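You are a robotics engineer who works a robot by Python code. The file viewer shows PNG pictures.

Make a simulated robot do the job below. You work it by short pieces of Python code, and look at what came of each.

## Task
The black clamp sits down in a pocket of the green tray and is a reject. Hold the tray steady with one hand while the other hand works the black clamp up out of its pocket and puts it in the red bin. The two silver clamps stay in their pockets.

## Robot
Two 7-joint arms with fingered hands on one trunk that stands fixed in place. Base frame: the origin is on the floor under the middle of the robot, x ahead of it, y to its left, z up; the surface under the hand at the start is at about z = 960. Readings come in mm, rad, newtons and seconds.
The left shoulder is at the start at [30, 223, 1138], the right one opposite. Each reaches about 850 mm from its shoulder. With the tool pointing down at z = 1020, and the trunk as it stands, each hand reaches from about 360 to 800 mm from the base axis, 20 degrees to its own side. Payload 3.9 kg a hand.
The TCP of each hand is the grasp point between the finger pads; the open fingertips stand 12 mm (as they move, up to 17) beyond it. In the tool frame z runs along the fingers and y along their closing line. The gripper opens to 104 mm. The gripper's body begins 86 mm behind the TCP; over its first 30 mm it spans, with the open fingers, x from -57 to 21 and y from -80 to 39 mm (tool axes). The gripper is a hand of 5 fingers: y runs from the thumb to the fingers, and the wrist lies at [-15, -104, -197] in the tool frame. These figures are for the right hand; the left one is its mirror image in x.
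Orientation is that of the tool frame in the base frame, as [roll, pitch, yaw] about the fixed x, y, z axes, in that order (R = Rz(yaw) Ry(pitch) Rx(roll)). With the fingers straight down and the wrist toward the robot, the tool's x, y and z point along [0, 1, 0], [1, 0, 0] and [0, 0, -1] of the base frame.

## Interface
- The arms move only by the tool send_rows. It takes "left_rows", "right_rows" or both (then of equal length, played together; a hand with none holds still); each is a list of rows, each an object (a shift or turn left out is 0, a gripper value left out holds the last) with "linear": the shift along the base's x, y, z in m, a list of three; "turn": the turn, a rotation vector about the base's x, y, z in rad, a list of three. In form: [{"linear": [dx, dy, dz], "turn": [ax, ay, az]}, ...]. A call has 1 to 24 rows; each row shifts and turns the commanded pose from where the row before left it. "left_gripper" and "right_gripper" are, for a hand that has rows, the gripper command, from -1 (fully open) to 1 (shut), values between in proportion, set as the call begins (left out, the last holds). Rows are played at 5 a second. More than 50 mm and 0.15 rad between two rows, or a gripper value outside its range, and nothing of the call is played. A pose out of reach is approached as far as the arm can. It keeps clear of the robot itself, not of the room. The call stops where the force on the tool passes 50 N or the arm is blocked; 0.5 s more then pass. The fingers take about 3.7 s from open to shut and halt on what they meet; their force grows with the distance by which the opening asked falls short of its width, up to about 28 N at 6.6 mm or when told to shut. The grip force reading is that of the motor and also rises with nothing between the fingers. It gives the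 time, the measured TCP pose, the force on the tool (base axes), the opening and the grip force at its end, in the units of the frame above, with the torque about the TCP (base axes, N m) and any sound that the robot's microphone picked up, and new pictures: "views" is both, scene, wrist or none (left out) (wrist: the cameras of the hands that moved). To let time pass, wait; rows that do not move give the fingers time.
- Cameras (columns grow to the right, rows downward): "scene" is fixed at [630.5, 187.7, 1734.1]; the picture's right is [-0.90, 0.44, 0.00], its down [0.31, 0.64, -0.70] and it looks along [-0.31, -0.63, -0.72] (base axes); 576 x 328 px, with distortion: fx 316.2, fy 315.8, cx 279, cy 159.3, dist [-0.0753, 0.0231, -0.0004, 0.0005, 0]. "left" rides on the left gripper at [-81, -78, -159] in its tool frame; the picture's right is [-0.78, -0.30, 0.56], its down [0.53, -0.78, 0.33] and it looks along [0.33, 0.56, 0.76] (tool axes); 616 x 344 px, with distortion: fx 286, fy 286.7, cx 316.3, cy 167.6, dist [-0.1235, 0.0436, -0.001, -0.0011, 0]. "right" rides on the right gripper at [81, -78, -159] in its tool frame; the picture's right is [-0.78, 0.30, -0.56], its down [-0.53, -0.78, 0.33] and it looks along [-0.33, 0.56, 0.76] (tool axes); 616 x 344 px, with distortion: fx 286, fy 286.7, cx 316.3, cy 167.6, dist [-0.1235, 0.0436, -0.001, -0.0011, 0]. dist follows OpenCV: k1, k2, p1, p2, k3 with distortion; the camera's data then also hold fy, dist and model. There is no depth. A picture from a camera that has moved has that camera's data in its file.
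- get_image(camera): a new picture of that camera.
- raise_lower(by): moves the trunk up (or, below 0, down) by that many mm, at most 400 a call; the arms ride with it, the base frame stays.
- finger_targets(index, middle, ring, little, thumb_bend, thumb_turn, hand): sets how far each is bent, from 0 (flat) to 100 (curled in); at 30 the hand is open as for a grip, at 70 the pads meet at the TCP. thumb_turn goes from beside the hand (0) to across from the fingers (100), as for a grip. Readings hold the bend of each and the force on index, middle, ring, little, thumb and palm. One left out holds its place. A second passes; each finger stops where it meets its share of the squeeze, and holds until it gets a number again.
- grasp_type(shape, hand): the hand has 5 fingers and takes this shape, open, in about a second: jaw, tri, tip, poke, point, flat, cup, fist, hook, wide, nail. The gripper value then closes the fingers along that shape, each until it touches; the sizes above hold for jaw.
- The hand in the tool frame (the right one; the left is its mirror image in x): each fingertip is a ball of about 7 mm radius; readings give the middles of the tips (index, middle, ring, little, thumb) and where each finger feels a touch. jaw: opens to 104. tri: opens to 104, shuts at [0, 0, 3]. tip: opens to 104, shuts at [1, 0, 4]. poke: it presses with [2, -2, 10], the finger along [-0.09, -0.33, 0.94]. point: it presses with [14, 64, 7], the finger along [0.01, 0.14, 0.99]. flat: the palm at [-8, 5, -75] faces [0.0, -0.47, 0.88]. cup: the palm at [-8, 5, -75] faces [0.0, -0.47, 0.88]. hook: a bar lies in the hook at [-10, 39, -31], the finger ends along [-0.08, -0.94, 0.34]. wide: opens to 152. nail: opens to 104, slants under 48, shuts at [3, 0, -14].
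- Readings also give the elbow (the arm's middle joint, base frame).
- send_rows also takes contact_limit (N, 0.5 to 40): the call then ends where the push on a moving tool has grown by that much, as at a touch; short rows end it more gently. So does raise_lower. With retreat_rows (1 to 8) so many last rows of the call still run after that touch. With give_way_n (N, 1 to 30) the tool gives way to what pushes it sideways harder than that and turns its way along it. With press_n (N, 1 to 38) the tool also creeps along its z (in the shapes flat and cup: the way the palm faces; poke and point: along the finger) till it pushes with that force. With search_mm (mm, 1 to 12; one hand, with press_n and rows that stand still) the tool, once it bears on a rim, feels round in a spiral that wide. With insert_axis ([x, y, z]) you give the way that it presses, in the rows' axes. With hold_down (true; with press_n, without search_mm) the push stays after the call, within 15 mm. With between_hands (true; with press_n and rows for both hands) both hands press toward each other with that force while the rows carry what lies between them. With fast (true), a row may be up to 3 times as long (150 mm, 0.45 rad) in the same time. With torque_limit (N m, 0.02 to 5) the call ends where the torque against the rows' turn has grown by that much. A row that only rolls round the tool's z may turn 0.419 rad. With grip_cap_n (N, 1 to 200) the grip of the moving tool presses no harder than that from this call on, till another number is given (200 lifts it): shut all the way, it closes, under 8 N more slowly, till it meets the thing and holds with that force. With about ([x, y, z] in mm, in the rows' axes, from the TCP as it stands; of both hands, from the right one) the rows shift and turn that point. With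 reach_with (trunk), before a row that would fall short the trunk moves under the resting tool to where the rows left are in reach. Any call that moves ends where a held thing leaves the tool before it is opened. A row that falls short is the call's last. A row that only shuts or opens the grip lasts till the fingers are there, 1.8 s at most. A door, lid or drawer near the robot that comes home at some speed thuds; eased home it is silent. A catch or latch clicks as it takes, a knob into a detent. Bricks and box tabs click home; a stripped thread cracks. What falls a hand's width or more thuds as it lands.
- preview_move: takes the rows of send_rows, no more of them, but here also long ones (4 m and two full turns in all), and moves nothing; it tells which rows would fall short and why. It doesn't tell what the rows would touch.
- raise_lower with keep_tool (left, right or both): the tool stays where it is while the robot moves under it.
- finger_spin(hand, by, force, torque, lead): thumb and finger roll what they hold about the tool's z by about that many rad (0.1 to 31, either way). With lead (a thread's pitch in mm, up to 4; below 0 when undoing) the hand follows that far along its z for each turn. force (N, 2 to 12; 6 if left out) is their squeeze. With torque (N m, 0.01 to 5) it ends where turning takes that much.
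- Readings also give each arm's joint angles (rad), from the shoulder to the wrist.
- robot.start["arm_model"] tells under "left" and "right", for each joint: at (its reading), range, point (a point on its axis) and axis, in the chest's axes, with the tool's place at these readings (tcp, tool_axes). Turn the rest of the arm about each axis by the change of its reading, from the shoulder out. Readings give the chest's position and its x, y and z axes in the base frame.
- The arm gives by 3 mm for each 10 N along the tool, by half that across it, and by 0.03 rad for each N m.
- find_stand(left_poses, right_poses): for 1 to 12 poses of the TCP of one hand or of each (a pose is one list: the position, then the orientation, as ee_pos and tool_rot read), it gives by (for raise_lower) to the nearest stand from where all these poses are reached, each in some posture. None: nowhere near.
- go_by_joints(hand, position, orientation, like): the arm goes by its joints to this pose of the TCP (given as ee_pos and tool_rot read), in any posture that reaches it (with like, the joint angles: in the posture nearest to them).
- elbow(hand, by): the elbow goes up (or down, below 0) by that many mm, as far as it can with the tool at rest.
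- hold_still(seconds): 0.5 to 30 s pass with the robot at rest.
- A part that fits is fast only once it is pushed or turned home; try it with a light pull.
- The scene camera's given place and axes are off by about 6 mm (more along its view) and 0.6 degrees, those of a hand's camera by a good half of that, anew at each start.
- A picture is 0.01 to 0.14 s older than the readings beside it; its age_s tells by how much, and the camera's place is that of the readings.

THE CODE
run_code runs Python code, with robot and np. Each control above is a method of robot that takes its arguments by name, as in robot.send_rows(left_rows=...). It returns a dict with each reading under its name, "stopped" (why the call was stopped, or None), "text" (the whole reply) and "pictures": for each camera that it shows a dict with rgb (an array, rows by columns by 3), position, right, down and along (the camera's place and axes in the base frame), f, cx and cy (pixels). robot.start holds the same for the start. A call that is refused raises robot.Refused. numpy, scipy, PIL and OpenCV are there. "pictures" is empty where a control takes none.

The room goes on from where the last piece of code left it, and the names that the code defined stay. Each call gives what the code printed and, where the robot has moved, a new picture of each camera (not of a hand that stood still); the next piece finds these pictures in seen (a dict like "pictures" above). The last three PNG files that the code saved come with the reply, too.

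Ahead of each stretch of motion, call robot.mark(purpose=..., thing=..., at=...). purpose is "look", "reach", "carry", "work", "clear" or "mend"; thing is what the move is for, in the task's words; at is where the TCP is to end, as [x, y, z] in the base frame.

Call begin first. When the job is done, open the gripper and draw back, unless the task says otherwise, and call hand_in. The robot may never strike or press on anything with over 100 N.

Request:
begin()

```text
The code runs in /workdir/runs/start0.
time: 0.0
left_ee_pos: [435.0, -26.9, 1280.7]
left_tool_rot: [-3.142, 0.0, 1.572]
left_ft_force: [0.1, -1.1, 0.7]
left_torque: [0.02, -0.01, 0.03]
left_opening: 103.5
left_grip_force: 0.0
left_shape: jaw
left_bend: [30.0, 30.0, 30.0, 30.0, 30.0, 97.0]
left_finger forces: [0.0, 0.0, 0.0, 0.0, 0.0, 0.0]
left_fingertips: [[-5.5, 58.7, 4.0], [11.8, 58.9, 3.5], [28.2, 60.3, 0.0], [43.0, 57.1, -18.8], [0.4, -59.0, 1.7]]
left_joint angles: [2.384, 0.183, -1.422, 1.386, 1.639, -1.751, 1.218]
left_elbow: [267.5, 264.1, 1360.3]
right_ee_pos: [314.1, -427.9, 1359.3]
right_tool_rot: [-3.141, -0.003, 1.571]
right_ft_force: [0.1, -0.4, 0.8]
right_torque: [-0.04, 0.02, 0.0]
right_opening: 103.5
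right_grip_force: 0.1
right_shape: jaw
right_bend: [30.0, 30.0, 30.0, 30.0, 30.0, 97.0]
right_finger forces: [0.1, 0.0, 0.0, 0.0, 0.0, 0.0]
right_fingertips: [[6.5, 57.8, 2.4], [-11.1, 59.5, 4.3], [-28.0, 59.0, 0.4], [-43.5, 57.0, -18.6], [-0.2, -58.5, 2.1]]
right_joint angles: [0.375, 2.337, 0.321, 1.405, 2.293, -1.58, 0.096]
right_elbow: [-22.6, -454.2, 1362.2]
trunk travel left (down, up): [-255.0, 136.0]
chest position: [-9.2, -2.2, 1139.5]
chest axes: [[0.9977, -0.0001, -0.0682], [0.0002, 1.0, 0.0018], [0.0682, -0.0018, 0.9977]]
at 0 s; pictures: scene, right, left
```

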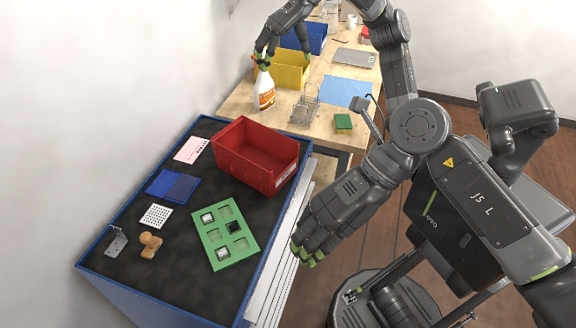

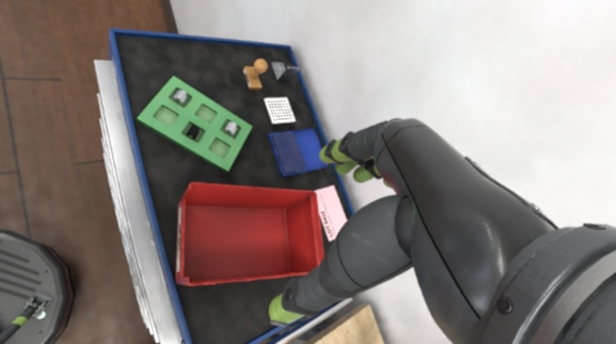

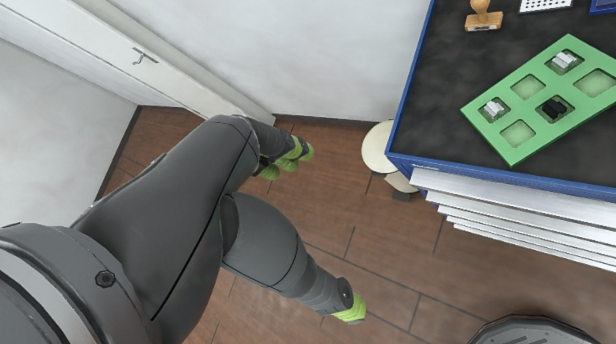

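```python
import cv2, json
from PIL import Image
S=robot.start
print(S.keys())
for k,p in S['pictures'].items():
    print(k,{a:(b if a!='rgb' else b.shape) for a,b in p.items()})
print(S['arm_model'])
def crop(p,box,s,name):
    x0,y0,x1,y1=box
    im=Image.fromarray(p['rgb'][y0:y1,x0:x1]).resize(((x1-x0)*s,(y1-y0)*s),Image.BICUBIC)
    im.save(name)
P0=S['pictures']
crop(P0['scene'],(170,105,320,285),6,'a.png')
crop(P0['right'],(120,60,340,300),5,'b.png')
crop(P0['left'],(450,20,616,180),6,'c.png')
```

```text
dict_keys(['stopped', 'text', 'time', 'left_ee_pos', 'left_tool_rot', 'left_ft_force', 'left_torque', 'left_opening', 'left_grip_force', 'left_shape', 'left_bend', 'left_finger forces', 'left_fingertips', 'left_joint angles', 'left_elbow', 'right_ee_pos', 'right_tool_rot', 'right_ft_force', 'right_torque', 'right_opening', 'right_grip_force', 'right_shape', 'right_bend', 'right_finger forces', 'right_fingertips', 'right_joint angles', 'right_elbow', 'trunk travel left (down, up)', 'chest position', 'chest axes', 'pictures', 'arm_model'])
scene {'position': array([ 630.5,  187.7, 1734.1]), 'right': array([-0.8986,  0.4387,  0.    ]), 'down': array([ 0.314 ,  0.6432, -0.6983]), 'along': array([-0.3064, -0.6275, -0.7158]), 'f': 316.2, 'cx': 279.0, 'cy': 159.3, 'fy': 315.8, 'dist': array([-0.0753,  0.0231, -0.0004,  0.0005,  0.    ]), 'model': 'radial', 'age_s': 0.089, 'rgb': (328, 576, 3)}
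right {'position': array([ 235.3, -346.8, 1518.6]), 'right': array([ 0.2965, -0.7786,  0.5531]), 'down': array([-0.7771, -0.5333, -0.3341]), 'along': array([ 0.5552, -0.3308, -0.7632]), 'f': 286.0, 'cx': 316.3, 'cy': 167.6, 'fy': 286.7, 'dist': array([-0.1235,  0.0436, -0.001 , -0.0011,  0.    ]), 'model': 'radial', 'age_s': 0.021, 'rgb': (344, 616, 3)}
left {'position': array([ 357.9, -106.5, 1439.6]), 'right': array([-0.2945, -0.7764, -0.5573]), 'down': array([-0.7771,  0.5339, -0.3332]), 'along': array([ 0.5561,  0.335 , -0.7606]), 'f': 286.0, 'cx': 316.3, 'cy': 167.6, 'fy': 286.7, 'dist': array([-0.1235,  0.0436, -0.001 , -0.0011,  0.    ]), 'model': 'radial', 'age_s': 0.028, 'rgb': (344, 616, 3)}
{'left': {'at': [2.38447, 0.18291, -1.42227, 1.38614, 1.63834, -1.75126, 1.21824], 'range': [[-1.15192, 2.96706], [-0.40143, 2.56563], [-2.56563, 2.56563], [0.03491, 2.51327], [-2.86234, 2.86234], [-2.00713, 2.00713], [-3.00197, 3.00197]], 'point': [[40.0, 155.6, 0.3], [40.0, 225.1, 0.2], [106.4, 243.1, 70.4], [261.6, 265.7, 238.9], [288.4, 183.6, 287.0], [317.1, -5.9, 361.3], [353.1, -6.1, 319.8]], 'axis': [[-0.0001, -1.0, 0.0018], [-0.7268, 0.0013, 0.6869], [-0.6754, -0.1832, -0.7143], [0.7373, -0.1467, -0.6595], [-0.1397, 0.9219, -0.3613], [-0.7092, -0.3478, -0.6132], [-0.6547, 0.0022, 0.7559]], 'slides': [False, False, False, False, False, False, False], 'tcp': [434.7, -21.5, 171.7], 'tool_axes': [[-0.0006, 1.0, -0.0035], [0.9977, 0.0008, 0.0679], [0.0679, -0.0034, -0.9977]]}, 'right': {'at': [0.37594, 2.33612, 0.32044, 1.40534, 2.29371, -1.57987, 0.09669], 'range': [[-1.15192, 2.96706], [-0.40143, 2.56563], [-2.56563, 2.56563], [0.03491, 2.51327], [-2.86234, 2.86234], [-2.00713, 2.00713], [-3.00197, 3.00197]], 'point': [[40.0, -151.5, 0.9], [40.0, -221.0, 1.0], [15.0,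 -291.7, 64.5], [-27.4, -452.5, 223.7], [37.2, -458.0, 298.3], [190.8, -437.9, 433.6], [226.8, -438.0, 392.0]], 'axis': [[-0.0001, -1.0, 0.0018], [-0.9302, -0.0005, -0.3671], [-0.2544, -0.7199, 0.6457], [-0.5441, 0.6585, 0.5199], [0.7467, 0.0975, 0.658], [0.073, -0.9952, 0.0646], [0.6543, -0.0011, -0.7562]], 'slides': [False, False, False, False, False, False, False], 'tcp': [308.3, -423.2, 243.8], 'tool_axes': [[0.0, 1.0, -0.0014], [0.9977, 0.0001, 0.0674], [0.0674, -0.0014, -0.9977]]}}
at 0 s; pictures: a.png, b.png, c.png
```

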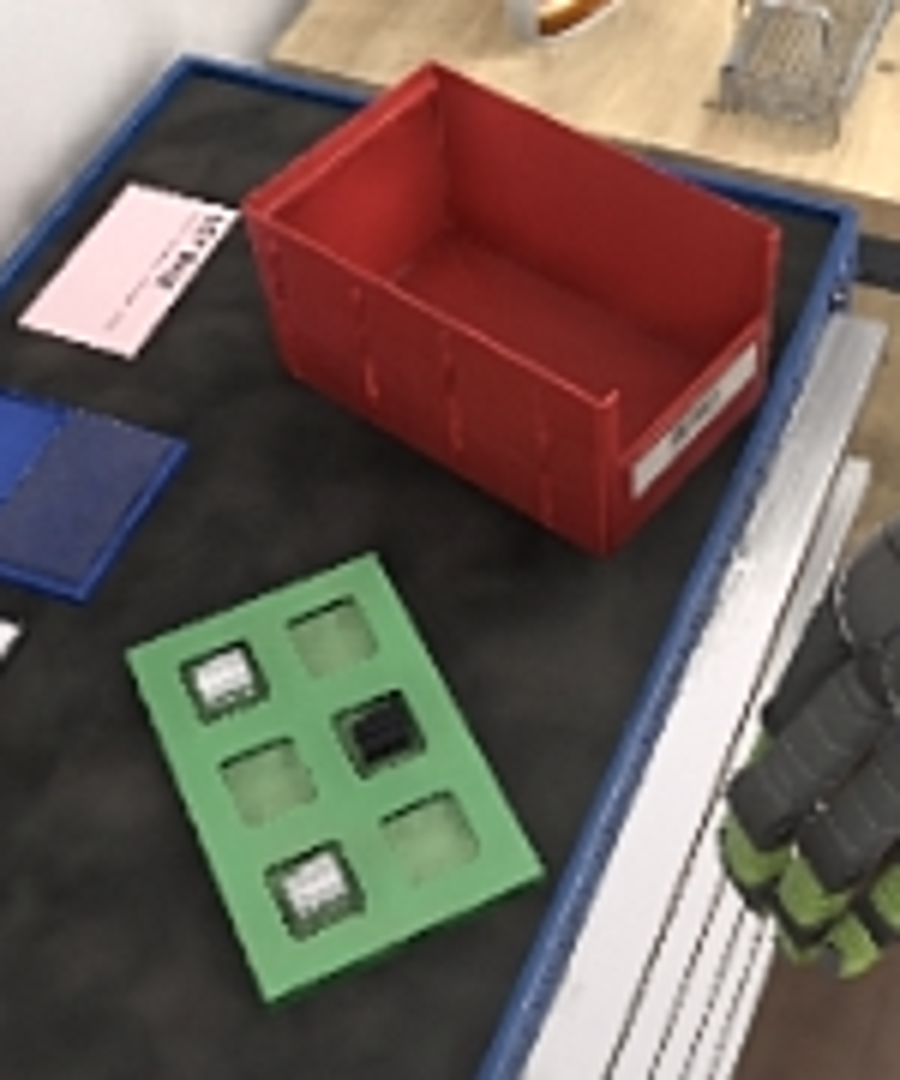

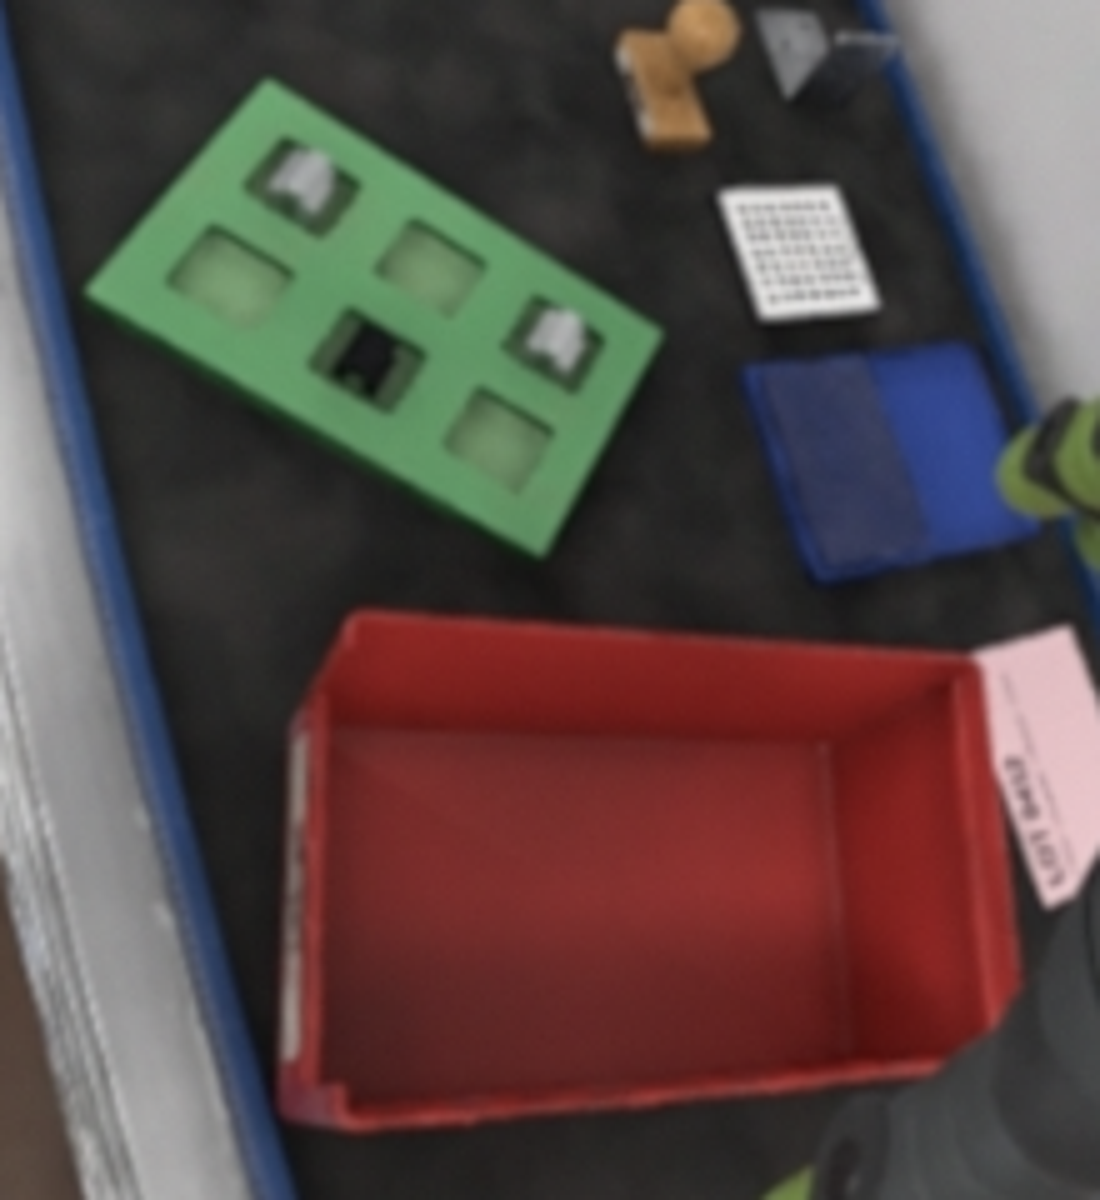

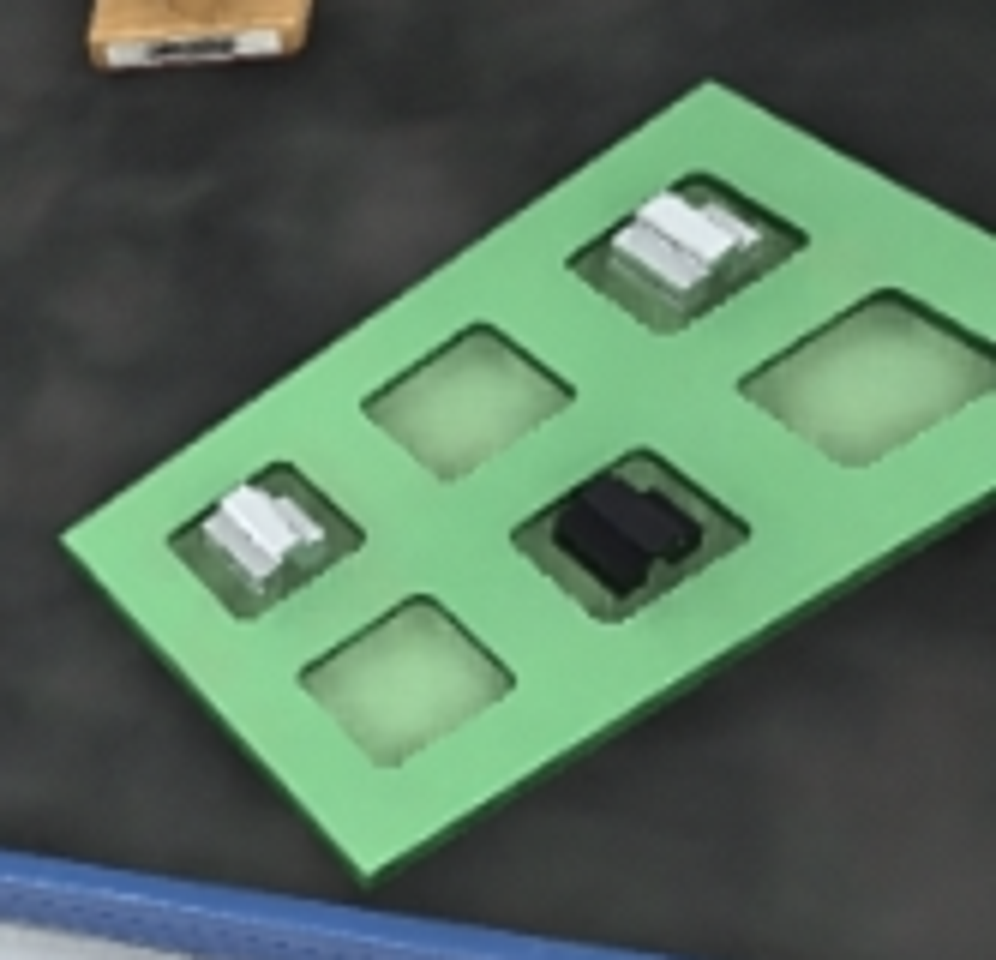

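```python
from scipy.spatial.transform import Rotation as Rot
def Kmat(p): return np.array([[p['f'],0,p['cx']],[0,p['fy'],p['cy']],[0,0,1.]])
def ray(p,uv):
    x=cv2.undistortPointsIter(np.array([[uv]],float),Kmat(p),np.array(p['dist'],float),None,None,(3,50,1e-9))[0,0]
    d=x[0]*p['right']+x[1]*p['down']+p['along']
    return np.array(p['position'],float),d/np.linalg.norm(d)
def proj(p,X):
    X=np.atleast_2d(np.array(X,float))-p['position']
    c=np.stack([X@p['right'],X@p['down'],X@p['along']],1)
    return cv2.projectPoints(c,np.zeros(3),np.zeros(3),Kmat(p),np.array(p['dist'],float))[0][:,0]
def onz(p,uv,z):
    o,d=ray(p,uv); return o+d*(z-o[2])/d[2]
def tri(obs):
    A=np.zeros((3,3));b=np.zeros(3);R=[]
    for p,uv in obs:
        o,d=ray(p,uv);M=np.eye(3)-np.outer(d,d);A+=M;b+=M@o;R.append((o,M))
    X=np.linalg.solve(A,b)
    return X,[round(float(np.linalg.norm(M@(X-o))),1) for o,M in R]
np.set_printoptions(precision=1,suppress=True)
cs=lambda x,y:(170+(x+.5)/6-.5,105+(y+.5)/6-.5)
cr=lambda x,y:(120+(x+.5)/5-.5,60+(y+.5)/5-.5)
cl=lambda x,y:(450+(x+.5)/6-.5,20+(y+.5)/6-.5)
s,r,l=P0['scene'],P0['right'],P0['left']
pts={'farleft':[(s,cs(267,1002)),(r,cr(269,77)),(l,cl(60,538))],
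'nearleft':[(s,cs(545,873)),(r,cr(85,291)),(l,cl(369,876))],
'farright':[(s,cs(126,654)),(r,cr(665,333)),(l,cl(710,79))],
'nearright':[(s,cs(373,551)),(r,cr(542,556))],
'black':[(s,cs(380,730)),(r,cr(366,352)),(l,cl(625,518))],
'bin nl':[(s,cs(612,395)),(r,cr(355,612))],
'bin fl':[(s,cs(244,207)),(r,cr(978,657))],
'bin nr':[(s,cs(777,228)),(r,cr(350,1128))],
}
for k,o in pts.items():
    print(k,*tri(o),[onz(p,uv,970) for p,uv in o])
    if len(o)==3: print('    ',*tri(o[1:]),*tri(o[:2]),*tri(o[::2]))
```

```text
farleft [ 626.7 -196.3  968.4] [1.8, 3.2, 4.5] [array([ 625.5, -197. ,  970. ]), array([ 622.3, -199. ,  970. ]), array([ 629.5, -193.2,  970. ])]
     [ 635.6 -195.2  955. ] [2.3, 2.3] [ 625.2 -198.4  966.6] [0.5, 0.5] [ 625.3 -192.3  978. ] [0.7, 0.7]
nearleft [ 496.5 -201.3  967.8] [1.7, 2.6, 3.9] [array([ 495.4, -201.3,  970. ]), array([ 493.1, -203.5,  970. ]), array([ 499.3, -198.8,  970. ])]
     [ 501.2 -200.6  957.1] [2.0, 2.0] [ 494.7 -202.8  966.8] [0.2, 0.2] [ 496.8 -197.2  978.1] [0.0, 0.0]
farright [ 633.8 -396.6  968. ] [2.2, 3.5, 5.2] [array([ 631.9, -396.4,  970. ]), array([ 628.9, -398.1,  970. ]), array([ 637.6, -393.2,  970. ])]
     [ 642.6 -400.2  955.9] [3.0, 3.0] [ 631.7 -398.7  966.5] [0.3, 0.3] [ 631.7 -387.5  980.5] [0.7, 0.7]
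nearright [ 501.  -402.3  970.2] [1.0, 1.0] [array([ 501.6, -403.4,  970. ]), array([ 500.3, -401.6,  970. ])]
black [ 537.5 -298.1  975.6] [1.6, 3.7, 5.0] [array([ 535.2, -302.5,  970. ]), array([ 536.4, -298.6,  970. ]), array([ 544.8, -299.5,  970. ])]
     [ 542.1 -299.1  967. ] [3.7, 3.7] [ 535.1 -299.4  973.6] [0.9, 0.9] [ 537.6 -291.8  987.5] [0.5, 0.5]
bin nl [ 392.9 -349.1 1089.8] [1.8, 1.8] [array([ 347.5, -447.1,  970. ]), array([ 438.9, -351.3,  970. ])]
bin fl [ 504.1 -550.5 1085.4] [0.8, 0.8] [array([ 482. , -683.1,  970. ]), array([ 574.8, -603.8,  970. ])]
bin nr [ 266.5 -421.  1082.8] [1.0, 1.0] [array([ 202.6, -525.6,  970. ]), array([ 275.5, -441.1,  970. ])]
at 0 s; pictures: none, as the robot has not moved
```

```python
def avg(cam,n=10):
    ps=[robot.get_image(camera=cam)['pictures'][cam] for i in range(n)]
    p=dict(ps[-1]); p['f32']=np.mean([q['rgb'].astype(np.float32) for q in ps],0); p['rgb']=np.clip(p['f32']+.5,0,255).astype(np.uint8)
    return p
A0={c:avg(c) for c in ['scene','right','left']}
def crop2(p,box,s,name=None,gamma=1.0):
    x0,y0,x1,y1=box
    a=p.get('f32',p['rgb'].astype(np.float32))[y0:y1,x0:x1]
    a=cv2.resize(a,None,fx=s,fy=s,interpolation=cv2.INTER_LANCZOS4)
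    a=(np.clip(a/255,0,1)**gamma*255).astype(np.uint8)
    if name: Image.fromarray(a).save(name)
    return a
crop2(A0['left'],(470,40,600,135),9,'a.png',0.7)
crop2(A0['scene'],(195,200,255,270),14,'b.png',0.7)
crop2(A0['right'],(160,80,250,150),12,'c.png',0.7)
print(robot.get_image(camera='left')['text'])
```

```text
taken
at 0 s; pictures: a.png, b.png, c.png
```

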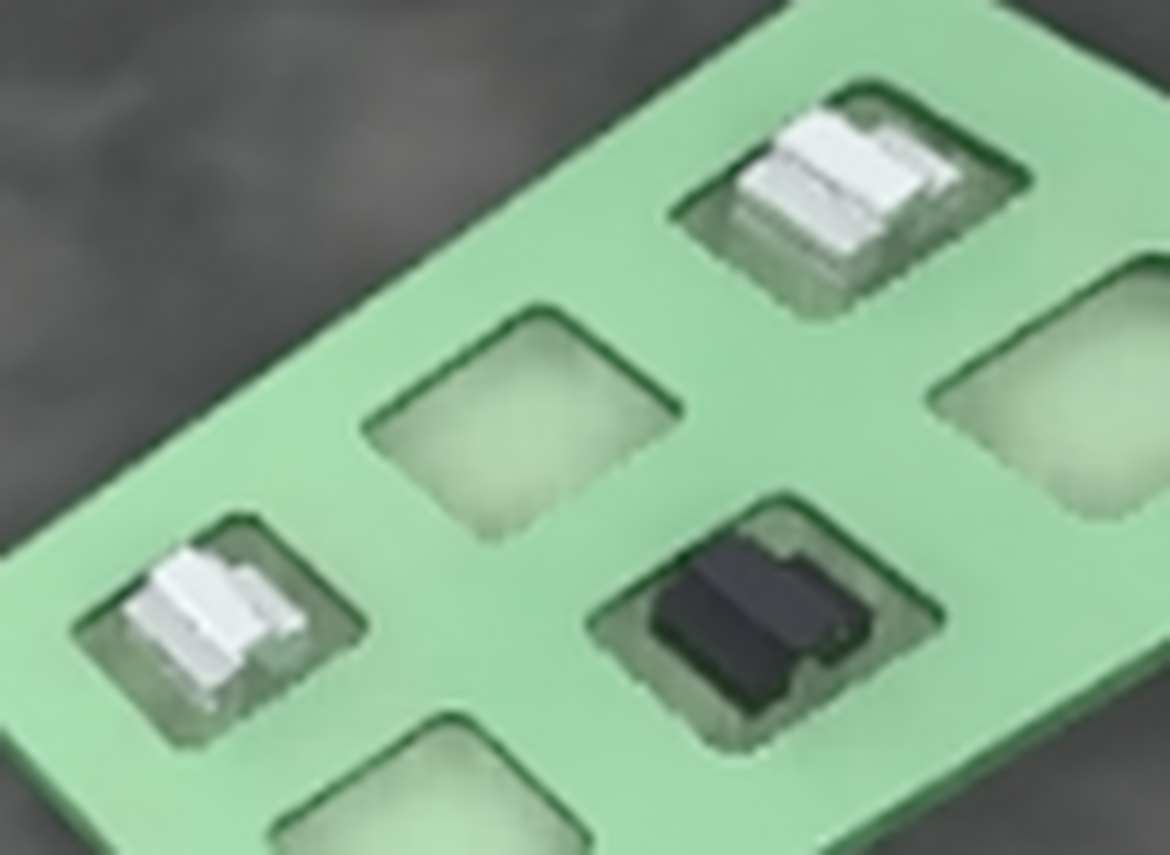

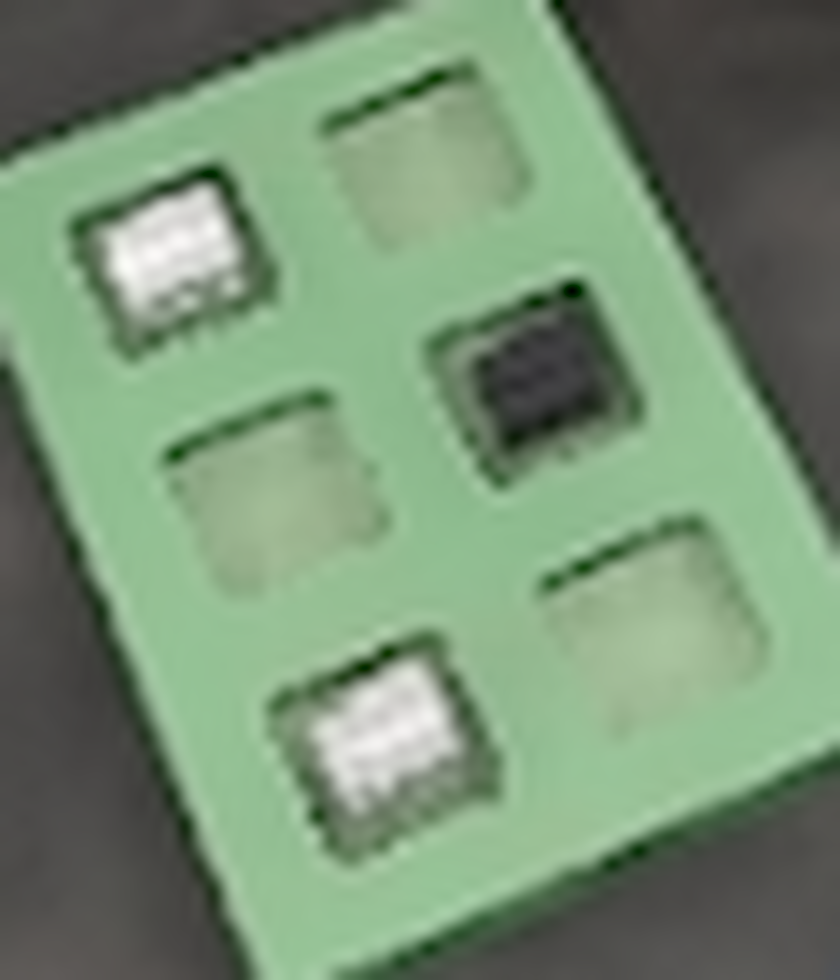

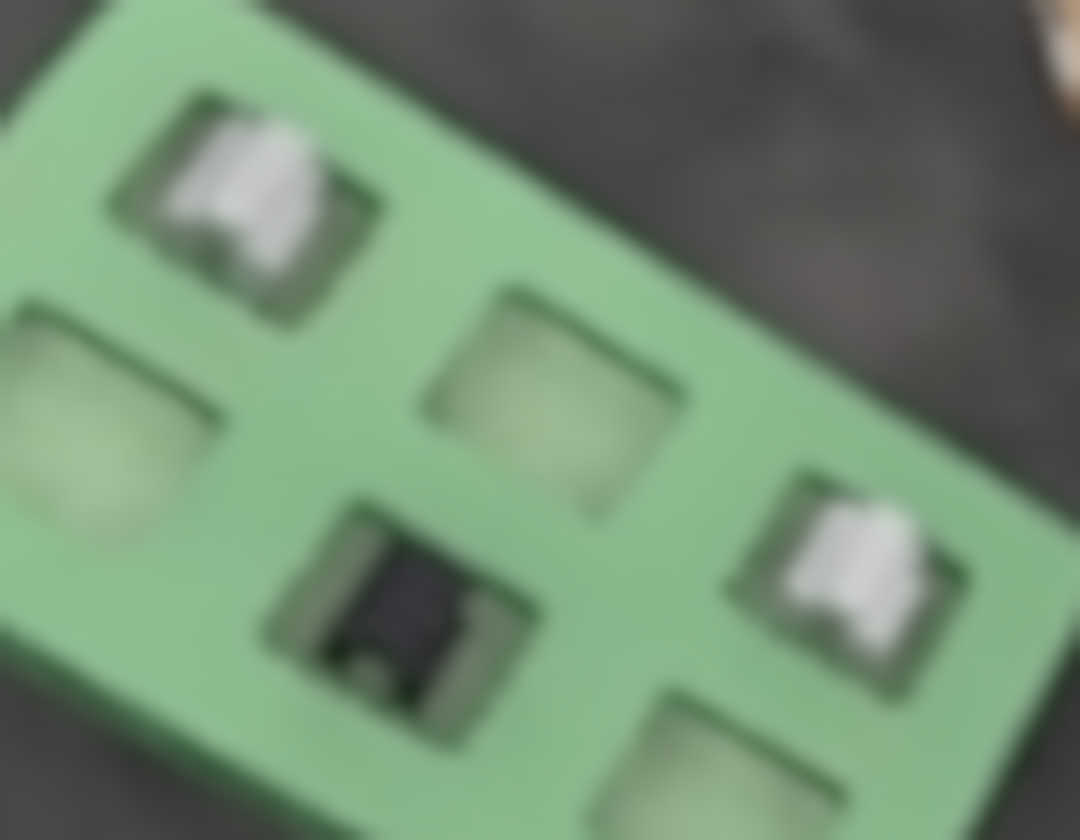

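```python
def ortho(p,z,xr=(480,650),yr=(-420,-180),s=4,gamma=0.8):
    xs=np.arange(xr[1],xr[0],-1/s); ys=np.arange(yr[1],yr[0],-1/s)
    X,Y=np.meshgrid(xs,ys,indexing='ij')
    uv=proj(p,np.stack([X.ravel(),Y.ravel(),np.full(X.size,z)],1)).reshape(*X.shape,2).astype(np.float32)
    a=cv2.remap(p.get('f32',p['rgb'].astype(np.float32)),uv[...,0],uv[...,1],cv2.INTER_CUBIC)
    a=np.ascontiguousarray((np.clip(a/255,0,1)**gamma*255).astype(np.uint8))
    for x in range(int(np.ceil(xr[0]/20)*20),xr[1],20):
        v=int((xr[1]-x)*s); cv2.line(a,(0,v),(12,v),(255,255,0),1); cv2.putText(a,str(x),(14,v+4),0,0.4,(255,255,0))
    for y in range(int(np.ceil(yr[0]/20)*20),yr[1],20):
        u=int((yr[1]-y)*s); cv2.line(a,(u,0),(u,12),(255,255,0),1); cv2.putText(a,str(y),(u-18,24),0,0.4,(255,255,0))
    return a
Image.fromarray(np.vstack([ortho(A0[c],970,s=3) for c in ['scene','right','left']])).save('a.png')
R0=np.array([[0,1,0],[1,0,0],[0,0,-1.]]).T
def Rz(d): return Rot.from_euler('z',d,degrees=True).as_matrix()
def Rx(d): return Rot.from_euler('x',d,degrees=True).as_matrix()
def Ry(d): return Rot.from_euler('y',d,degrees=True).as_matrix()
def pose(st,h): return np.array(st[h+'_ee_pos'],float),Rot.from_euler('xyz',st[h+'_tool_rot']).as_matrix()
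def ease(n):
    t=np.linspace(0,1,n+1); return t*t*(3-2*t)
def rows_to(p0,Ra,p1,Rb,n,via=None):
    u=ease(n); w=Rot.from_matrix(Rb@Ra.T).as_rotvec()
    p0=np.array(p0,float);p1=np.array(p1,float)
    c=(p0+p1)/2 if via is None else np.array(via,float)
    P=[(1-a)**2*p0+2*a*(1-a)*c+a*a*p1 for a in u]
    return [{'linear':((P[i+1]-P[i])/1000).tolist(),'turn':(w*(u[i+1]-u[i])).tolist()} for i in range(n)]
def mx(rows): return max(np.linalg.norm(r['linear']) for r in rows),max(np.linalg.norm(r.get('turn',[0])) for r in rows)
RL=Rz(-75)@R0@Rx(-25)
tipL=np.array([-2,-2,10.])
print('finger dir',np.round(RL@np.array([.09,-.33,.94])*100))
pL=np.array([535,-240,1015.])-RL@tipL
RR=Rz(2)@R0
pR=np.array([530,-305,1085.])
lr=rows_to(*pose(S,'left'),pL,RL,16,via=pL+[-20,50,130]); rr=rows_to(*pose(S,'right'),pR,RR,16,via=pR+[-50,-40,150])
print(mx(lr),mx(rr))
print(robot.preview_move(left_rows=lr+[{'linear':[0,0,-.05]}],right_rows=rr+[{'linear':[0.007,0.006,-.1]}])['text'])
```

```text
finger dir [ 11.  -7. -99.]
(np.float64(0.033410322347858755), np.float64(0.12782580886523867)) (np.float64(0.035107729132722136), np.float64(0.003248910468675644))
every row is in reach
left fingertips at the last pose, as now bent (base frame): [[545.0, -289.0, 997.0], [561.0, -286.0, 997.0], [578.0, -280.0, 1001.0], [589.0, -266.0, 1017.0], [523.0, -184.0, 949.0]]
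right fingertips at the last pose, as now bent (base frame): [[594.0, -290.0, 983.0], [596.0, -307.0, 983.0], [597.0, -324.0, 987.0], [595.0, -339.0, 1006.0], [478.0, -300.0, 985.0]]
at 0 s; pictures: scene, a.png
```

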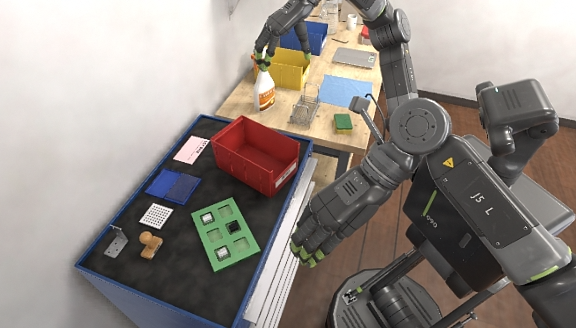

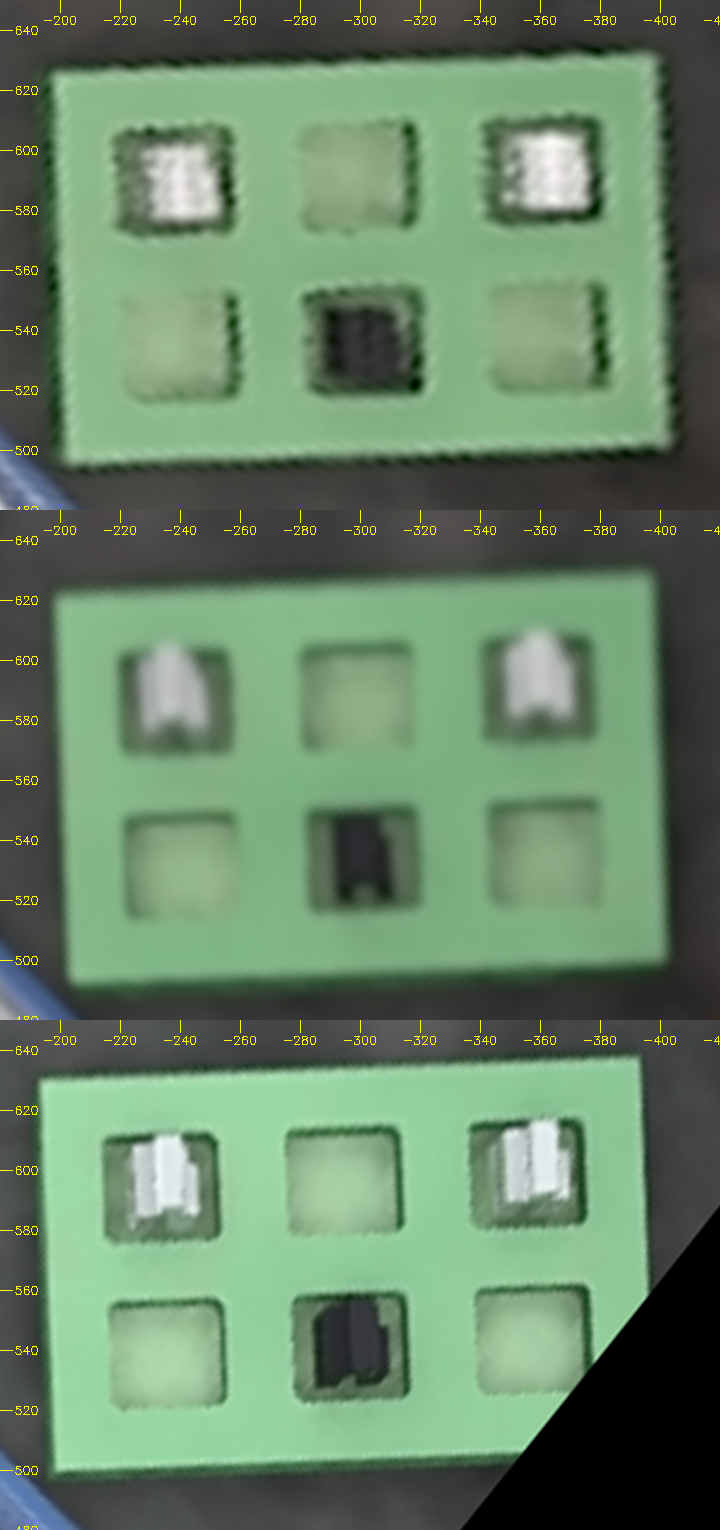

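```python
def brief(st,hs=('left','right')):
    print('t',st['time'],'stopped',st['stopped'])
    for h in hs:
        print(' ',h,{k[len(h)+1:]:st[k] for k in st if k.startswith(h+'_')})
    for k in st:
        if not k.startswith(('left_','right_')) and k not in('pictures','text','time','stopped','chest axes','trunk travel left (down, up)'): print(' ',k,st[k])
robot.mark(purpose='reach',thing='green tray (left hand) and black clamp (right hand)',at=pL.tolist())
st=robot.grasp_type(shape='poke',hand='left'); brief(st,['left'])
pL=np.array([534,-238,1015.])-RL@tipL
pR=np.array([531,-303,1075.])
lr=rows_to(*pose(st,'left'),pL,RL,16,via=pL+[-20,50,130]); rr=rows_to(*pose(st,'right'),pR,RR,16,via=pR+[-50,-40,150])
st=robot.send_rows(left_rows=lr,right_rows=rr); brief(st)
st1=st
```

```text
t 1.6 stopped None
  left {'ee_pos': [434.9, -27.2, 1280.5], 'tool_rot': [-3.142, -0.002, 1.572], 'ft_force': [0.3, 0.6, 0.1], 'torque': [-0.01, -0.01, -0.02], 'opening': 0.0, 'grip_force': 0.0, 'shape': 'poke', 'bend': [67.0, 90.0, 92.0, 93.0, 100.0, 95.0], 'finger forces': [0.0, 0.1, 0.0, 0.0, 0.0, 0.1], 'fingertips': [[-2.1, 5.9, 4.5], [9.2, -3.2, -41.7], [25.5, -6.9, -50.1], [38.2, -8.8, -57.0], [-10.6, 0.5, -39.2]], 'joint angles': [2.384, 0.182, -1.422, 1.386, 1.637, -1.752, 1.218], 'elbow': [267.5, 264.1, 1360.3]}
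  chest position [-9.4, -2.3, 1139.5]
t 6.1 stopped None
  left {'ee_pos': [536.6, -232.0, 1025.5], 'tool_rot': [2.709, 0.002, 0.265], 'ft_force': [-0.6, -0.4, -0.4], 'torque': [0.04, -0.01, 0.0], 'opening': 0.0, 'grip_force': 0.1, 'shape': 'poke', 'bend': [71.0, 93.0, 95.0, 96.0, 100.0, 100.0], 'finger forces': [0.0, 0.0, 0.0, 0.1, 0.0, 0.1], 'fingertips': [[-2.8, 0.1, 2.9], [9.2, -4.0, -48.1], [24.6, -7.5, -55.5], [37.1, -8.7, -61.7], [-5.9, -2.4, -41.0]], 'joint angles': [1.55, 0.005, -1.335, 1.159, 1.642, -0.691, -0.279], 'elbow': [355.9, 206.4, 1113.5]}
  right {'ee_pos': [530.9, -302.4, 1077.9], 'tool_rot': [-3.139, 0.003, 1.605], 'ft_force': [0.4, -0.8, -0.1], 'torque': [0.01, 0.01, -0.01], 'opening': 103.5, 'grip_force': 0.1, 'shape': 'jaw', 'bend': [30.0, 30.0, 30.0, 30.0, 30.0, 97.0], 'finger forces': [0.0, 0.0, 0.0, 0.0, 0.1, 0.0], 'fingertips': [[6.5, 57.8, 2.4], [-11.1, 59.5, 4.3], [-28.0, 59.0, 0.4], [-43.5, 57.0, -18.6], [-0.2, -58.5, 2.1]], 'joint angles': [-0.44, 2.342, 0.518, 1.773, 1.792, -0.794, 0.689], 'elbow': [159.9, -451.3, 1334.0]}
  left joints allow a turn about the tool's z of [0.698, -0.175]
  right joints allow a turn about the tool's z of [1.571, -2.094]
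  chest position [-8.1, -1.0, 1139.3]
at 6 s; pictures: scene, right, left
```

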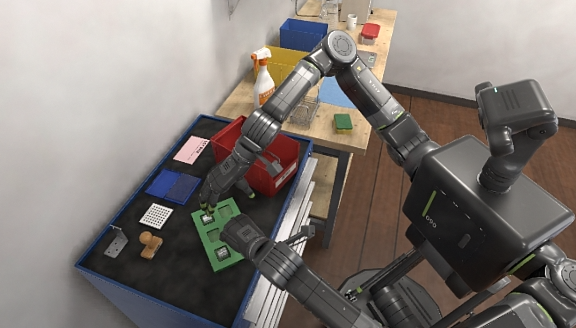

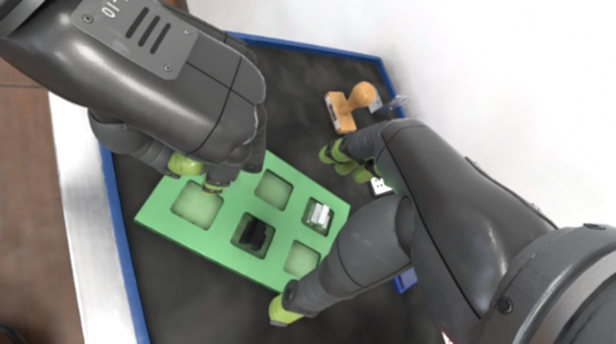

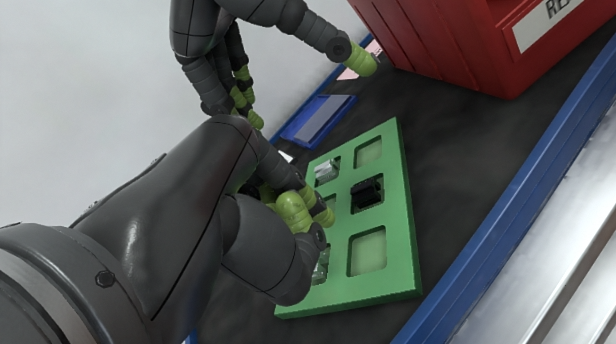

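```python
A1={c:avg(c,12) for c in ['scene','right','left']}
crop2(A1['left'],(305,145,400,225),12,'a.png',0.55)
crop2(A1['right'],(220,185,345,270),10,'b.png',0.55)
crop2(A1['left'],(260,105,440,330),5,'c.png',0.8)
```

```text
at 6 s; pictures: a.png, b.png, c.png
```

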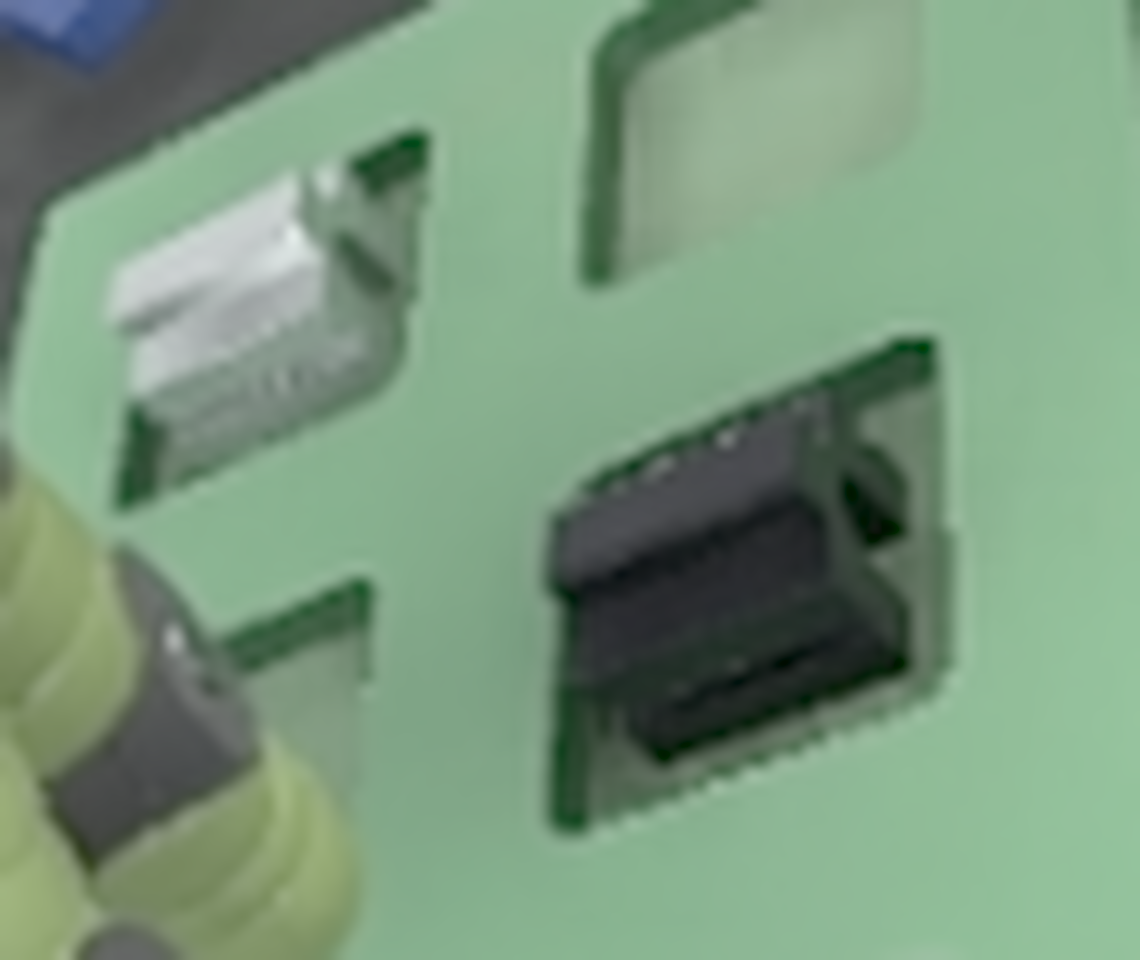

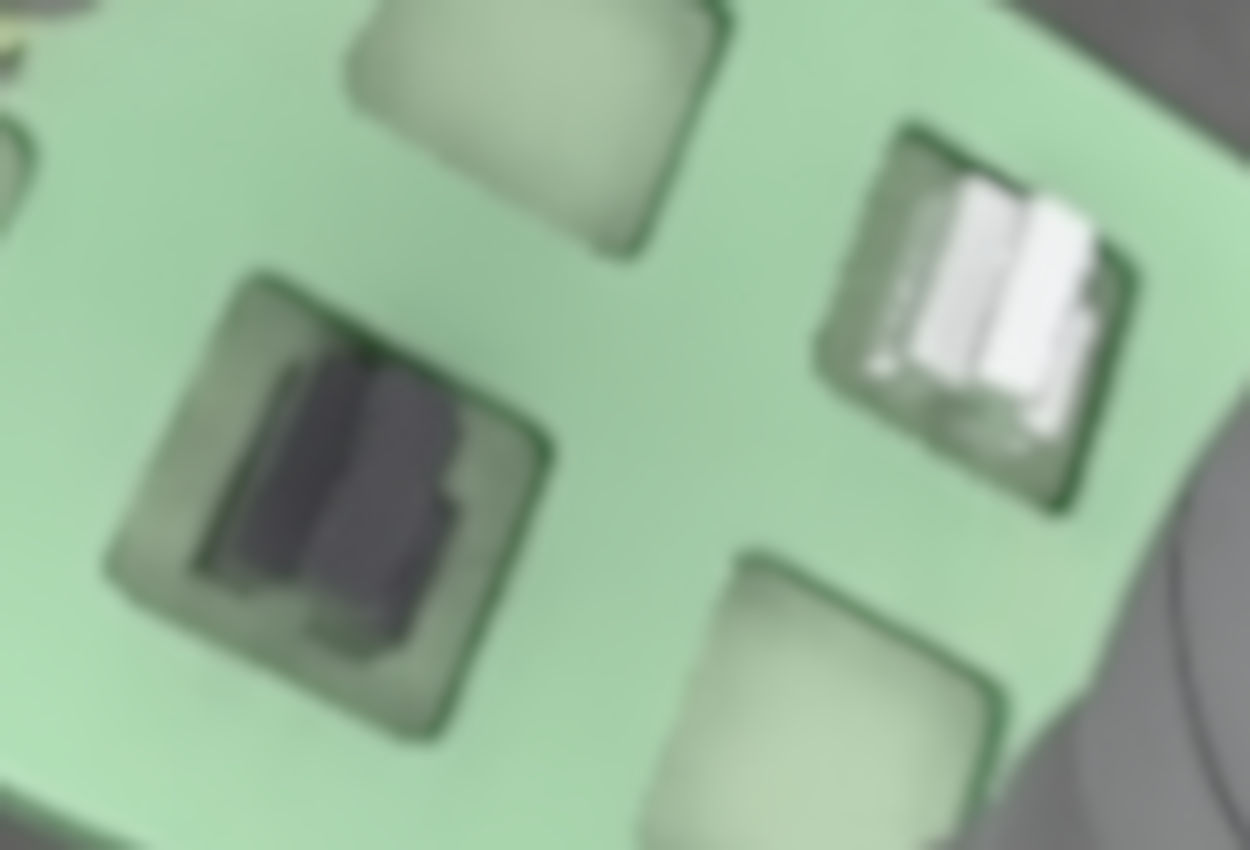

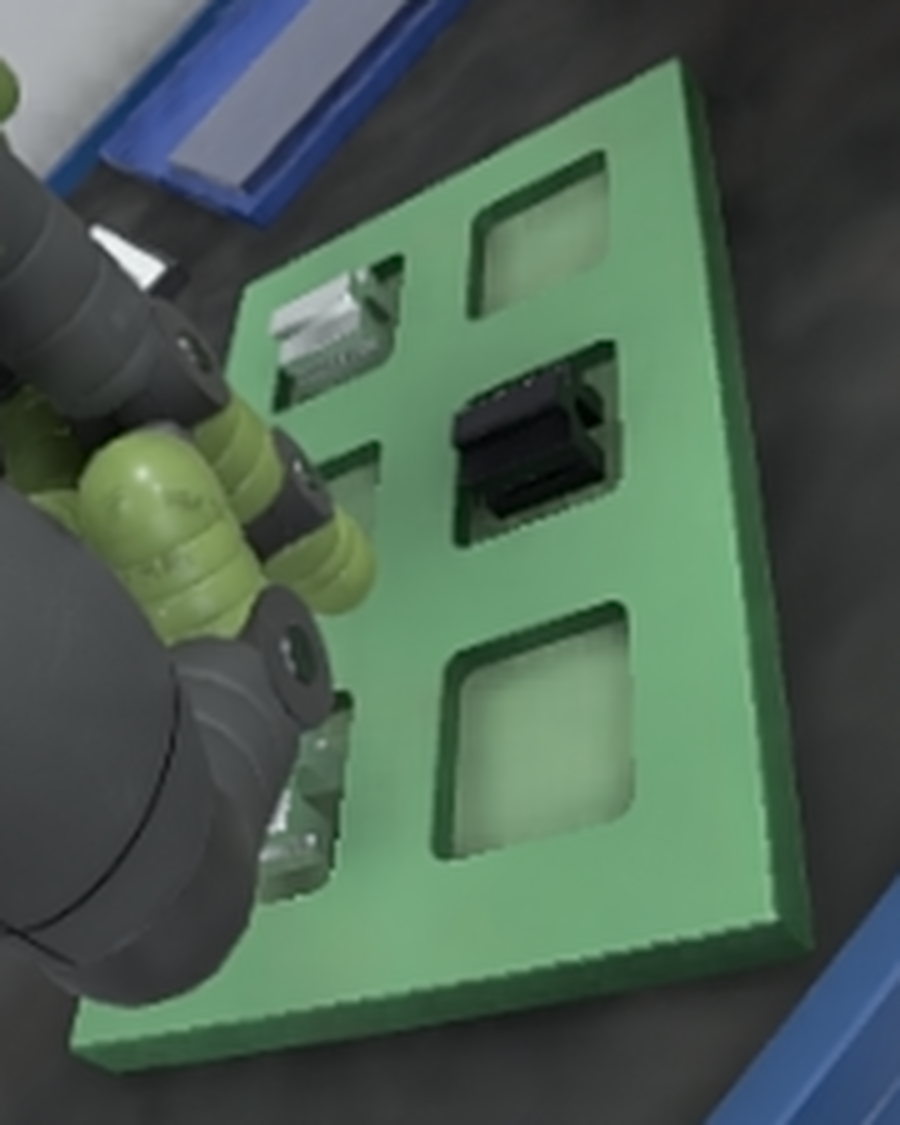

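```python
from scipy.optimize import least_squares
from scipy.ndimage import map_coordinates
def corr(p,c):
    q=dict(p); M=np.stack([p['right'],p['down'],p['along']],1)
    U,_,Vt=np.linalg.svd(M); M=U@Vt
    q['position']=np.array(p['position'])+M@c[:3]
    M2=M@Rot.from_rotvec(np.radians(c[3:6])).as_matrix()
    q['right'],q['down'],q['along']=M2.T
    return q
views=[('scene',A0['scene']),('right',A0['right']),('left',A0['left']),('right',A1['right']),('left',A1['left'])]
ci={'scene':10,'right':16,'left':22}
def edges(x):
    cx,cy,yaw,z,W,L,px,py,sx,sy=x[:10]
    P=[];N=[]
    def rect(ox,oy,w,l,sg,nw,nl,m):
        for s in(-1,1):
            for t in np.linspace(-m,m,nl): P.append([ox+s*w/2,oy+t*l/2,0]);N.append([s*sg,0,0])
            for t in np.linspace(-m,m,nw): P.append([ox+t*w/2,oy+s*l/2,0]);N.append([0,s*sg,0])
    rect(0,0,W,L,1,14,20,.93)
    for i in(-.5,.5):
        for j in(-1,0,1): rect(i*px,j*py,sx,sy,-1,5,5,.65)
    R=Rz(yaw); return np.array(P)@R.T+[cx,cy,z],np.array(N)@R.T
def measure(q,P,N,rng):
    uv=proj(q,P); T=np.cross(N,[0,0,1]); t=proj(q,P+T*.5)-uv; n0=proj(q,P+N*.5)-uv
    t/=np.linalg.norm(t,axis=1)[:,None]; n=np.stack([t[:,1],-t[:,0]],1); n*=np.sign((n*n0).sum(1))[:,None]
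    im=q['f32'];H,Wd=im.shape[:2];out=[]
    ss=np.arange(-rng-2,rng+2.01,.1)
    for i in range(len(P)):
        if not(6<uv[i,0]<Wd-7 and 6<uv[i,1]<H-7): continue
        pr=0
        for k in(-1,-.5,0,.5,1):
            pts=uv[i]+ss[:,None]*n[i]+k*t[i]
            pr=pr+np.stack([map_coordinates(im[...,c],[pts[:,1],pts[:,0]],order=1) for c in range(3)],1)/5
        g=pr[:,1]; d=np.zeros_like(g); d[5:-5]=g[:-10]-g[10:]; d[:20]=0; d[-20:]=0
        j=d.argmax()
        ins=pr[j-18]
        if d[j]<14 or ins[1]<115 or ins[1]-ins[0]<35 or ins[1]-ins[2]>75: continue
        w=np.clip(d[j-10:j+11]-.6*d[j],0,None); s=(w*ss[j-10:j+11]).sum()/w.sum()
        out.append((i,uv[i]+s*n[i],n[i]))
    return out
x=np.zeros(28+6*len(views)); x[:10]=[564,-298,2,970,131,200,55,61,35,38]
def cam(x,k): 
    c,p=views[k]; return corr(p,x[ci[c]:ci[c]+6]+x[28+6*k:34+6*k])
sig=np.r_[[3.5,3.5,6,.35,.35,.35],[2,2,2,.2,.2,.2]*2,[.4,.4,.4,.08,.08,.08]*len(views)]
def corners(x):
    return np.array([[1,1],[-1,1],[1,-1],[-1,-1]])*[x[4]/2,x[5]/2]@Rz(x[2])[:,:2].T+[x[0],x[1],x[3]]
c1=lambda X,Y:(260+(X+.5)/5-.5,105+(Y+.5)/5-.5)
man=[(k,j,pts[nm][k][1]) for j,nm in enumerate(['farleft','nearleft','farright','nearright']) for k in range(len(pts[nm]))]+[(4,0,c1(72,1043)),(4,1,c1(778,916)),(4,2,c1(246,288)),(4,3,c1(679,59)),(3,1,(135,218))]
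f0=lambda x:np.r_[np.concatenate([(proj(cam(x,k),corners(x)[j])[0]-uv)/.6 for k,j,uv in man]),x[10:]/sig,(x[6:10]-[55,61,35,38])]
x=least_squares(f0,x).x; print(x[:10])
for it,rng in enumerate([2,1.5,1.2]):
    P,N=edges(x); Ms=[measure(cam(x,k),P,N,rng) for k in range(len(views))]
    Ms=[(np.array([m[0] for m in M]),np.array([m[1] for m in M]),np.array([m[2] for m in M])) for M in Ms]
    def eres(x):
        P,N=edges(x); return [((proj(cam(x,k),P[I])-U)*Nn).sum(1) for k,(I,U,Nn) in enumerate(Ms)]
    def f(x):
        e=np.concatenate(eres(x))/.4; e=np.sign(e)*np.sqrt(2*(np.sqrt(1+e*e)-1))
        return np.r_[e,x[10:]/sig]
    sol=least_squares(f,x,diff_step=None);x=sol.x
    print(x[:10],[(len(e),round(float(np.std(e)),2)) for e in eres(x)])
with np.printoptions(precision=2): print(x[10:].reshape(-1,6)); print(np.sqrt(np.diag(np.linalg.inv(sol.jac.T@sol.jac)))[:10])
```

```text
[ 566.  -299.6    2.1  966.6  131.   200.7   55.    61.    35.    38. ]
[ 565.7 -299.1    2.1  967.4  130.7  201.2   55.4   61.4   36.1   39. ] [(170, 0.2), (158, 0.18), (167, 0.12), (125, 0.22), (124, 0.19)]
[ 565.6 -299.1    2.1  967.5  130.7  201.1   55.4   61.3   36.1   39. ] [(171, 0.2), (158, 0.17), (167, 0.13), (124, 0.19), (124, 0.18)]
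[ 565.5 -299.1    2.   967.5  130.7  201.1   55.4   61.3   36.1   39. ] [(171, 0.17), (159, 0.17), (167, 0.13), (122, 0.14), (125, 0.19)]
[[ 0.93  0.55  1.76 -0.13 -0.18 -0.22]
 [-0.27 -0.99 -1.43  0.11  0.09  0.06]
 [ 0.86  1.28  0.09  0.01  0.35  0.14]
 [ 0.01  0.01  0.01 -0.01 -0.01 -0.01]
 [ 0.13 -0.07  0.05  0.    0.04  0.02]
 [ 0.04 -0.01 -0.05  0.02  0.02  0.01]
 [-0.14  0.03 -0.11  0.01 -0.02 -0.01]
 [-0.    0.06  0.06 -0.02  0.03  0.02]]
[0.84 0.98 0.13 1.52 0.3  0.43 0.15 0.14 0.12 0.12]
at 6 s; pictures: none, as the robot has not moved
```

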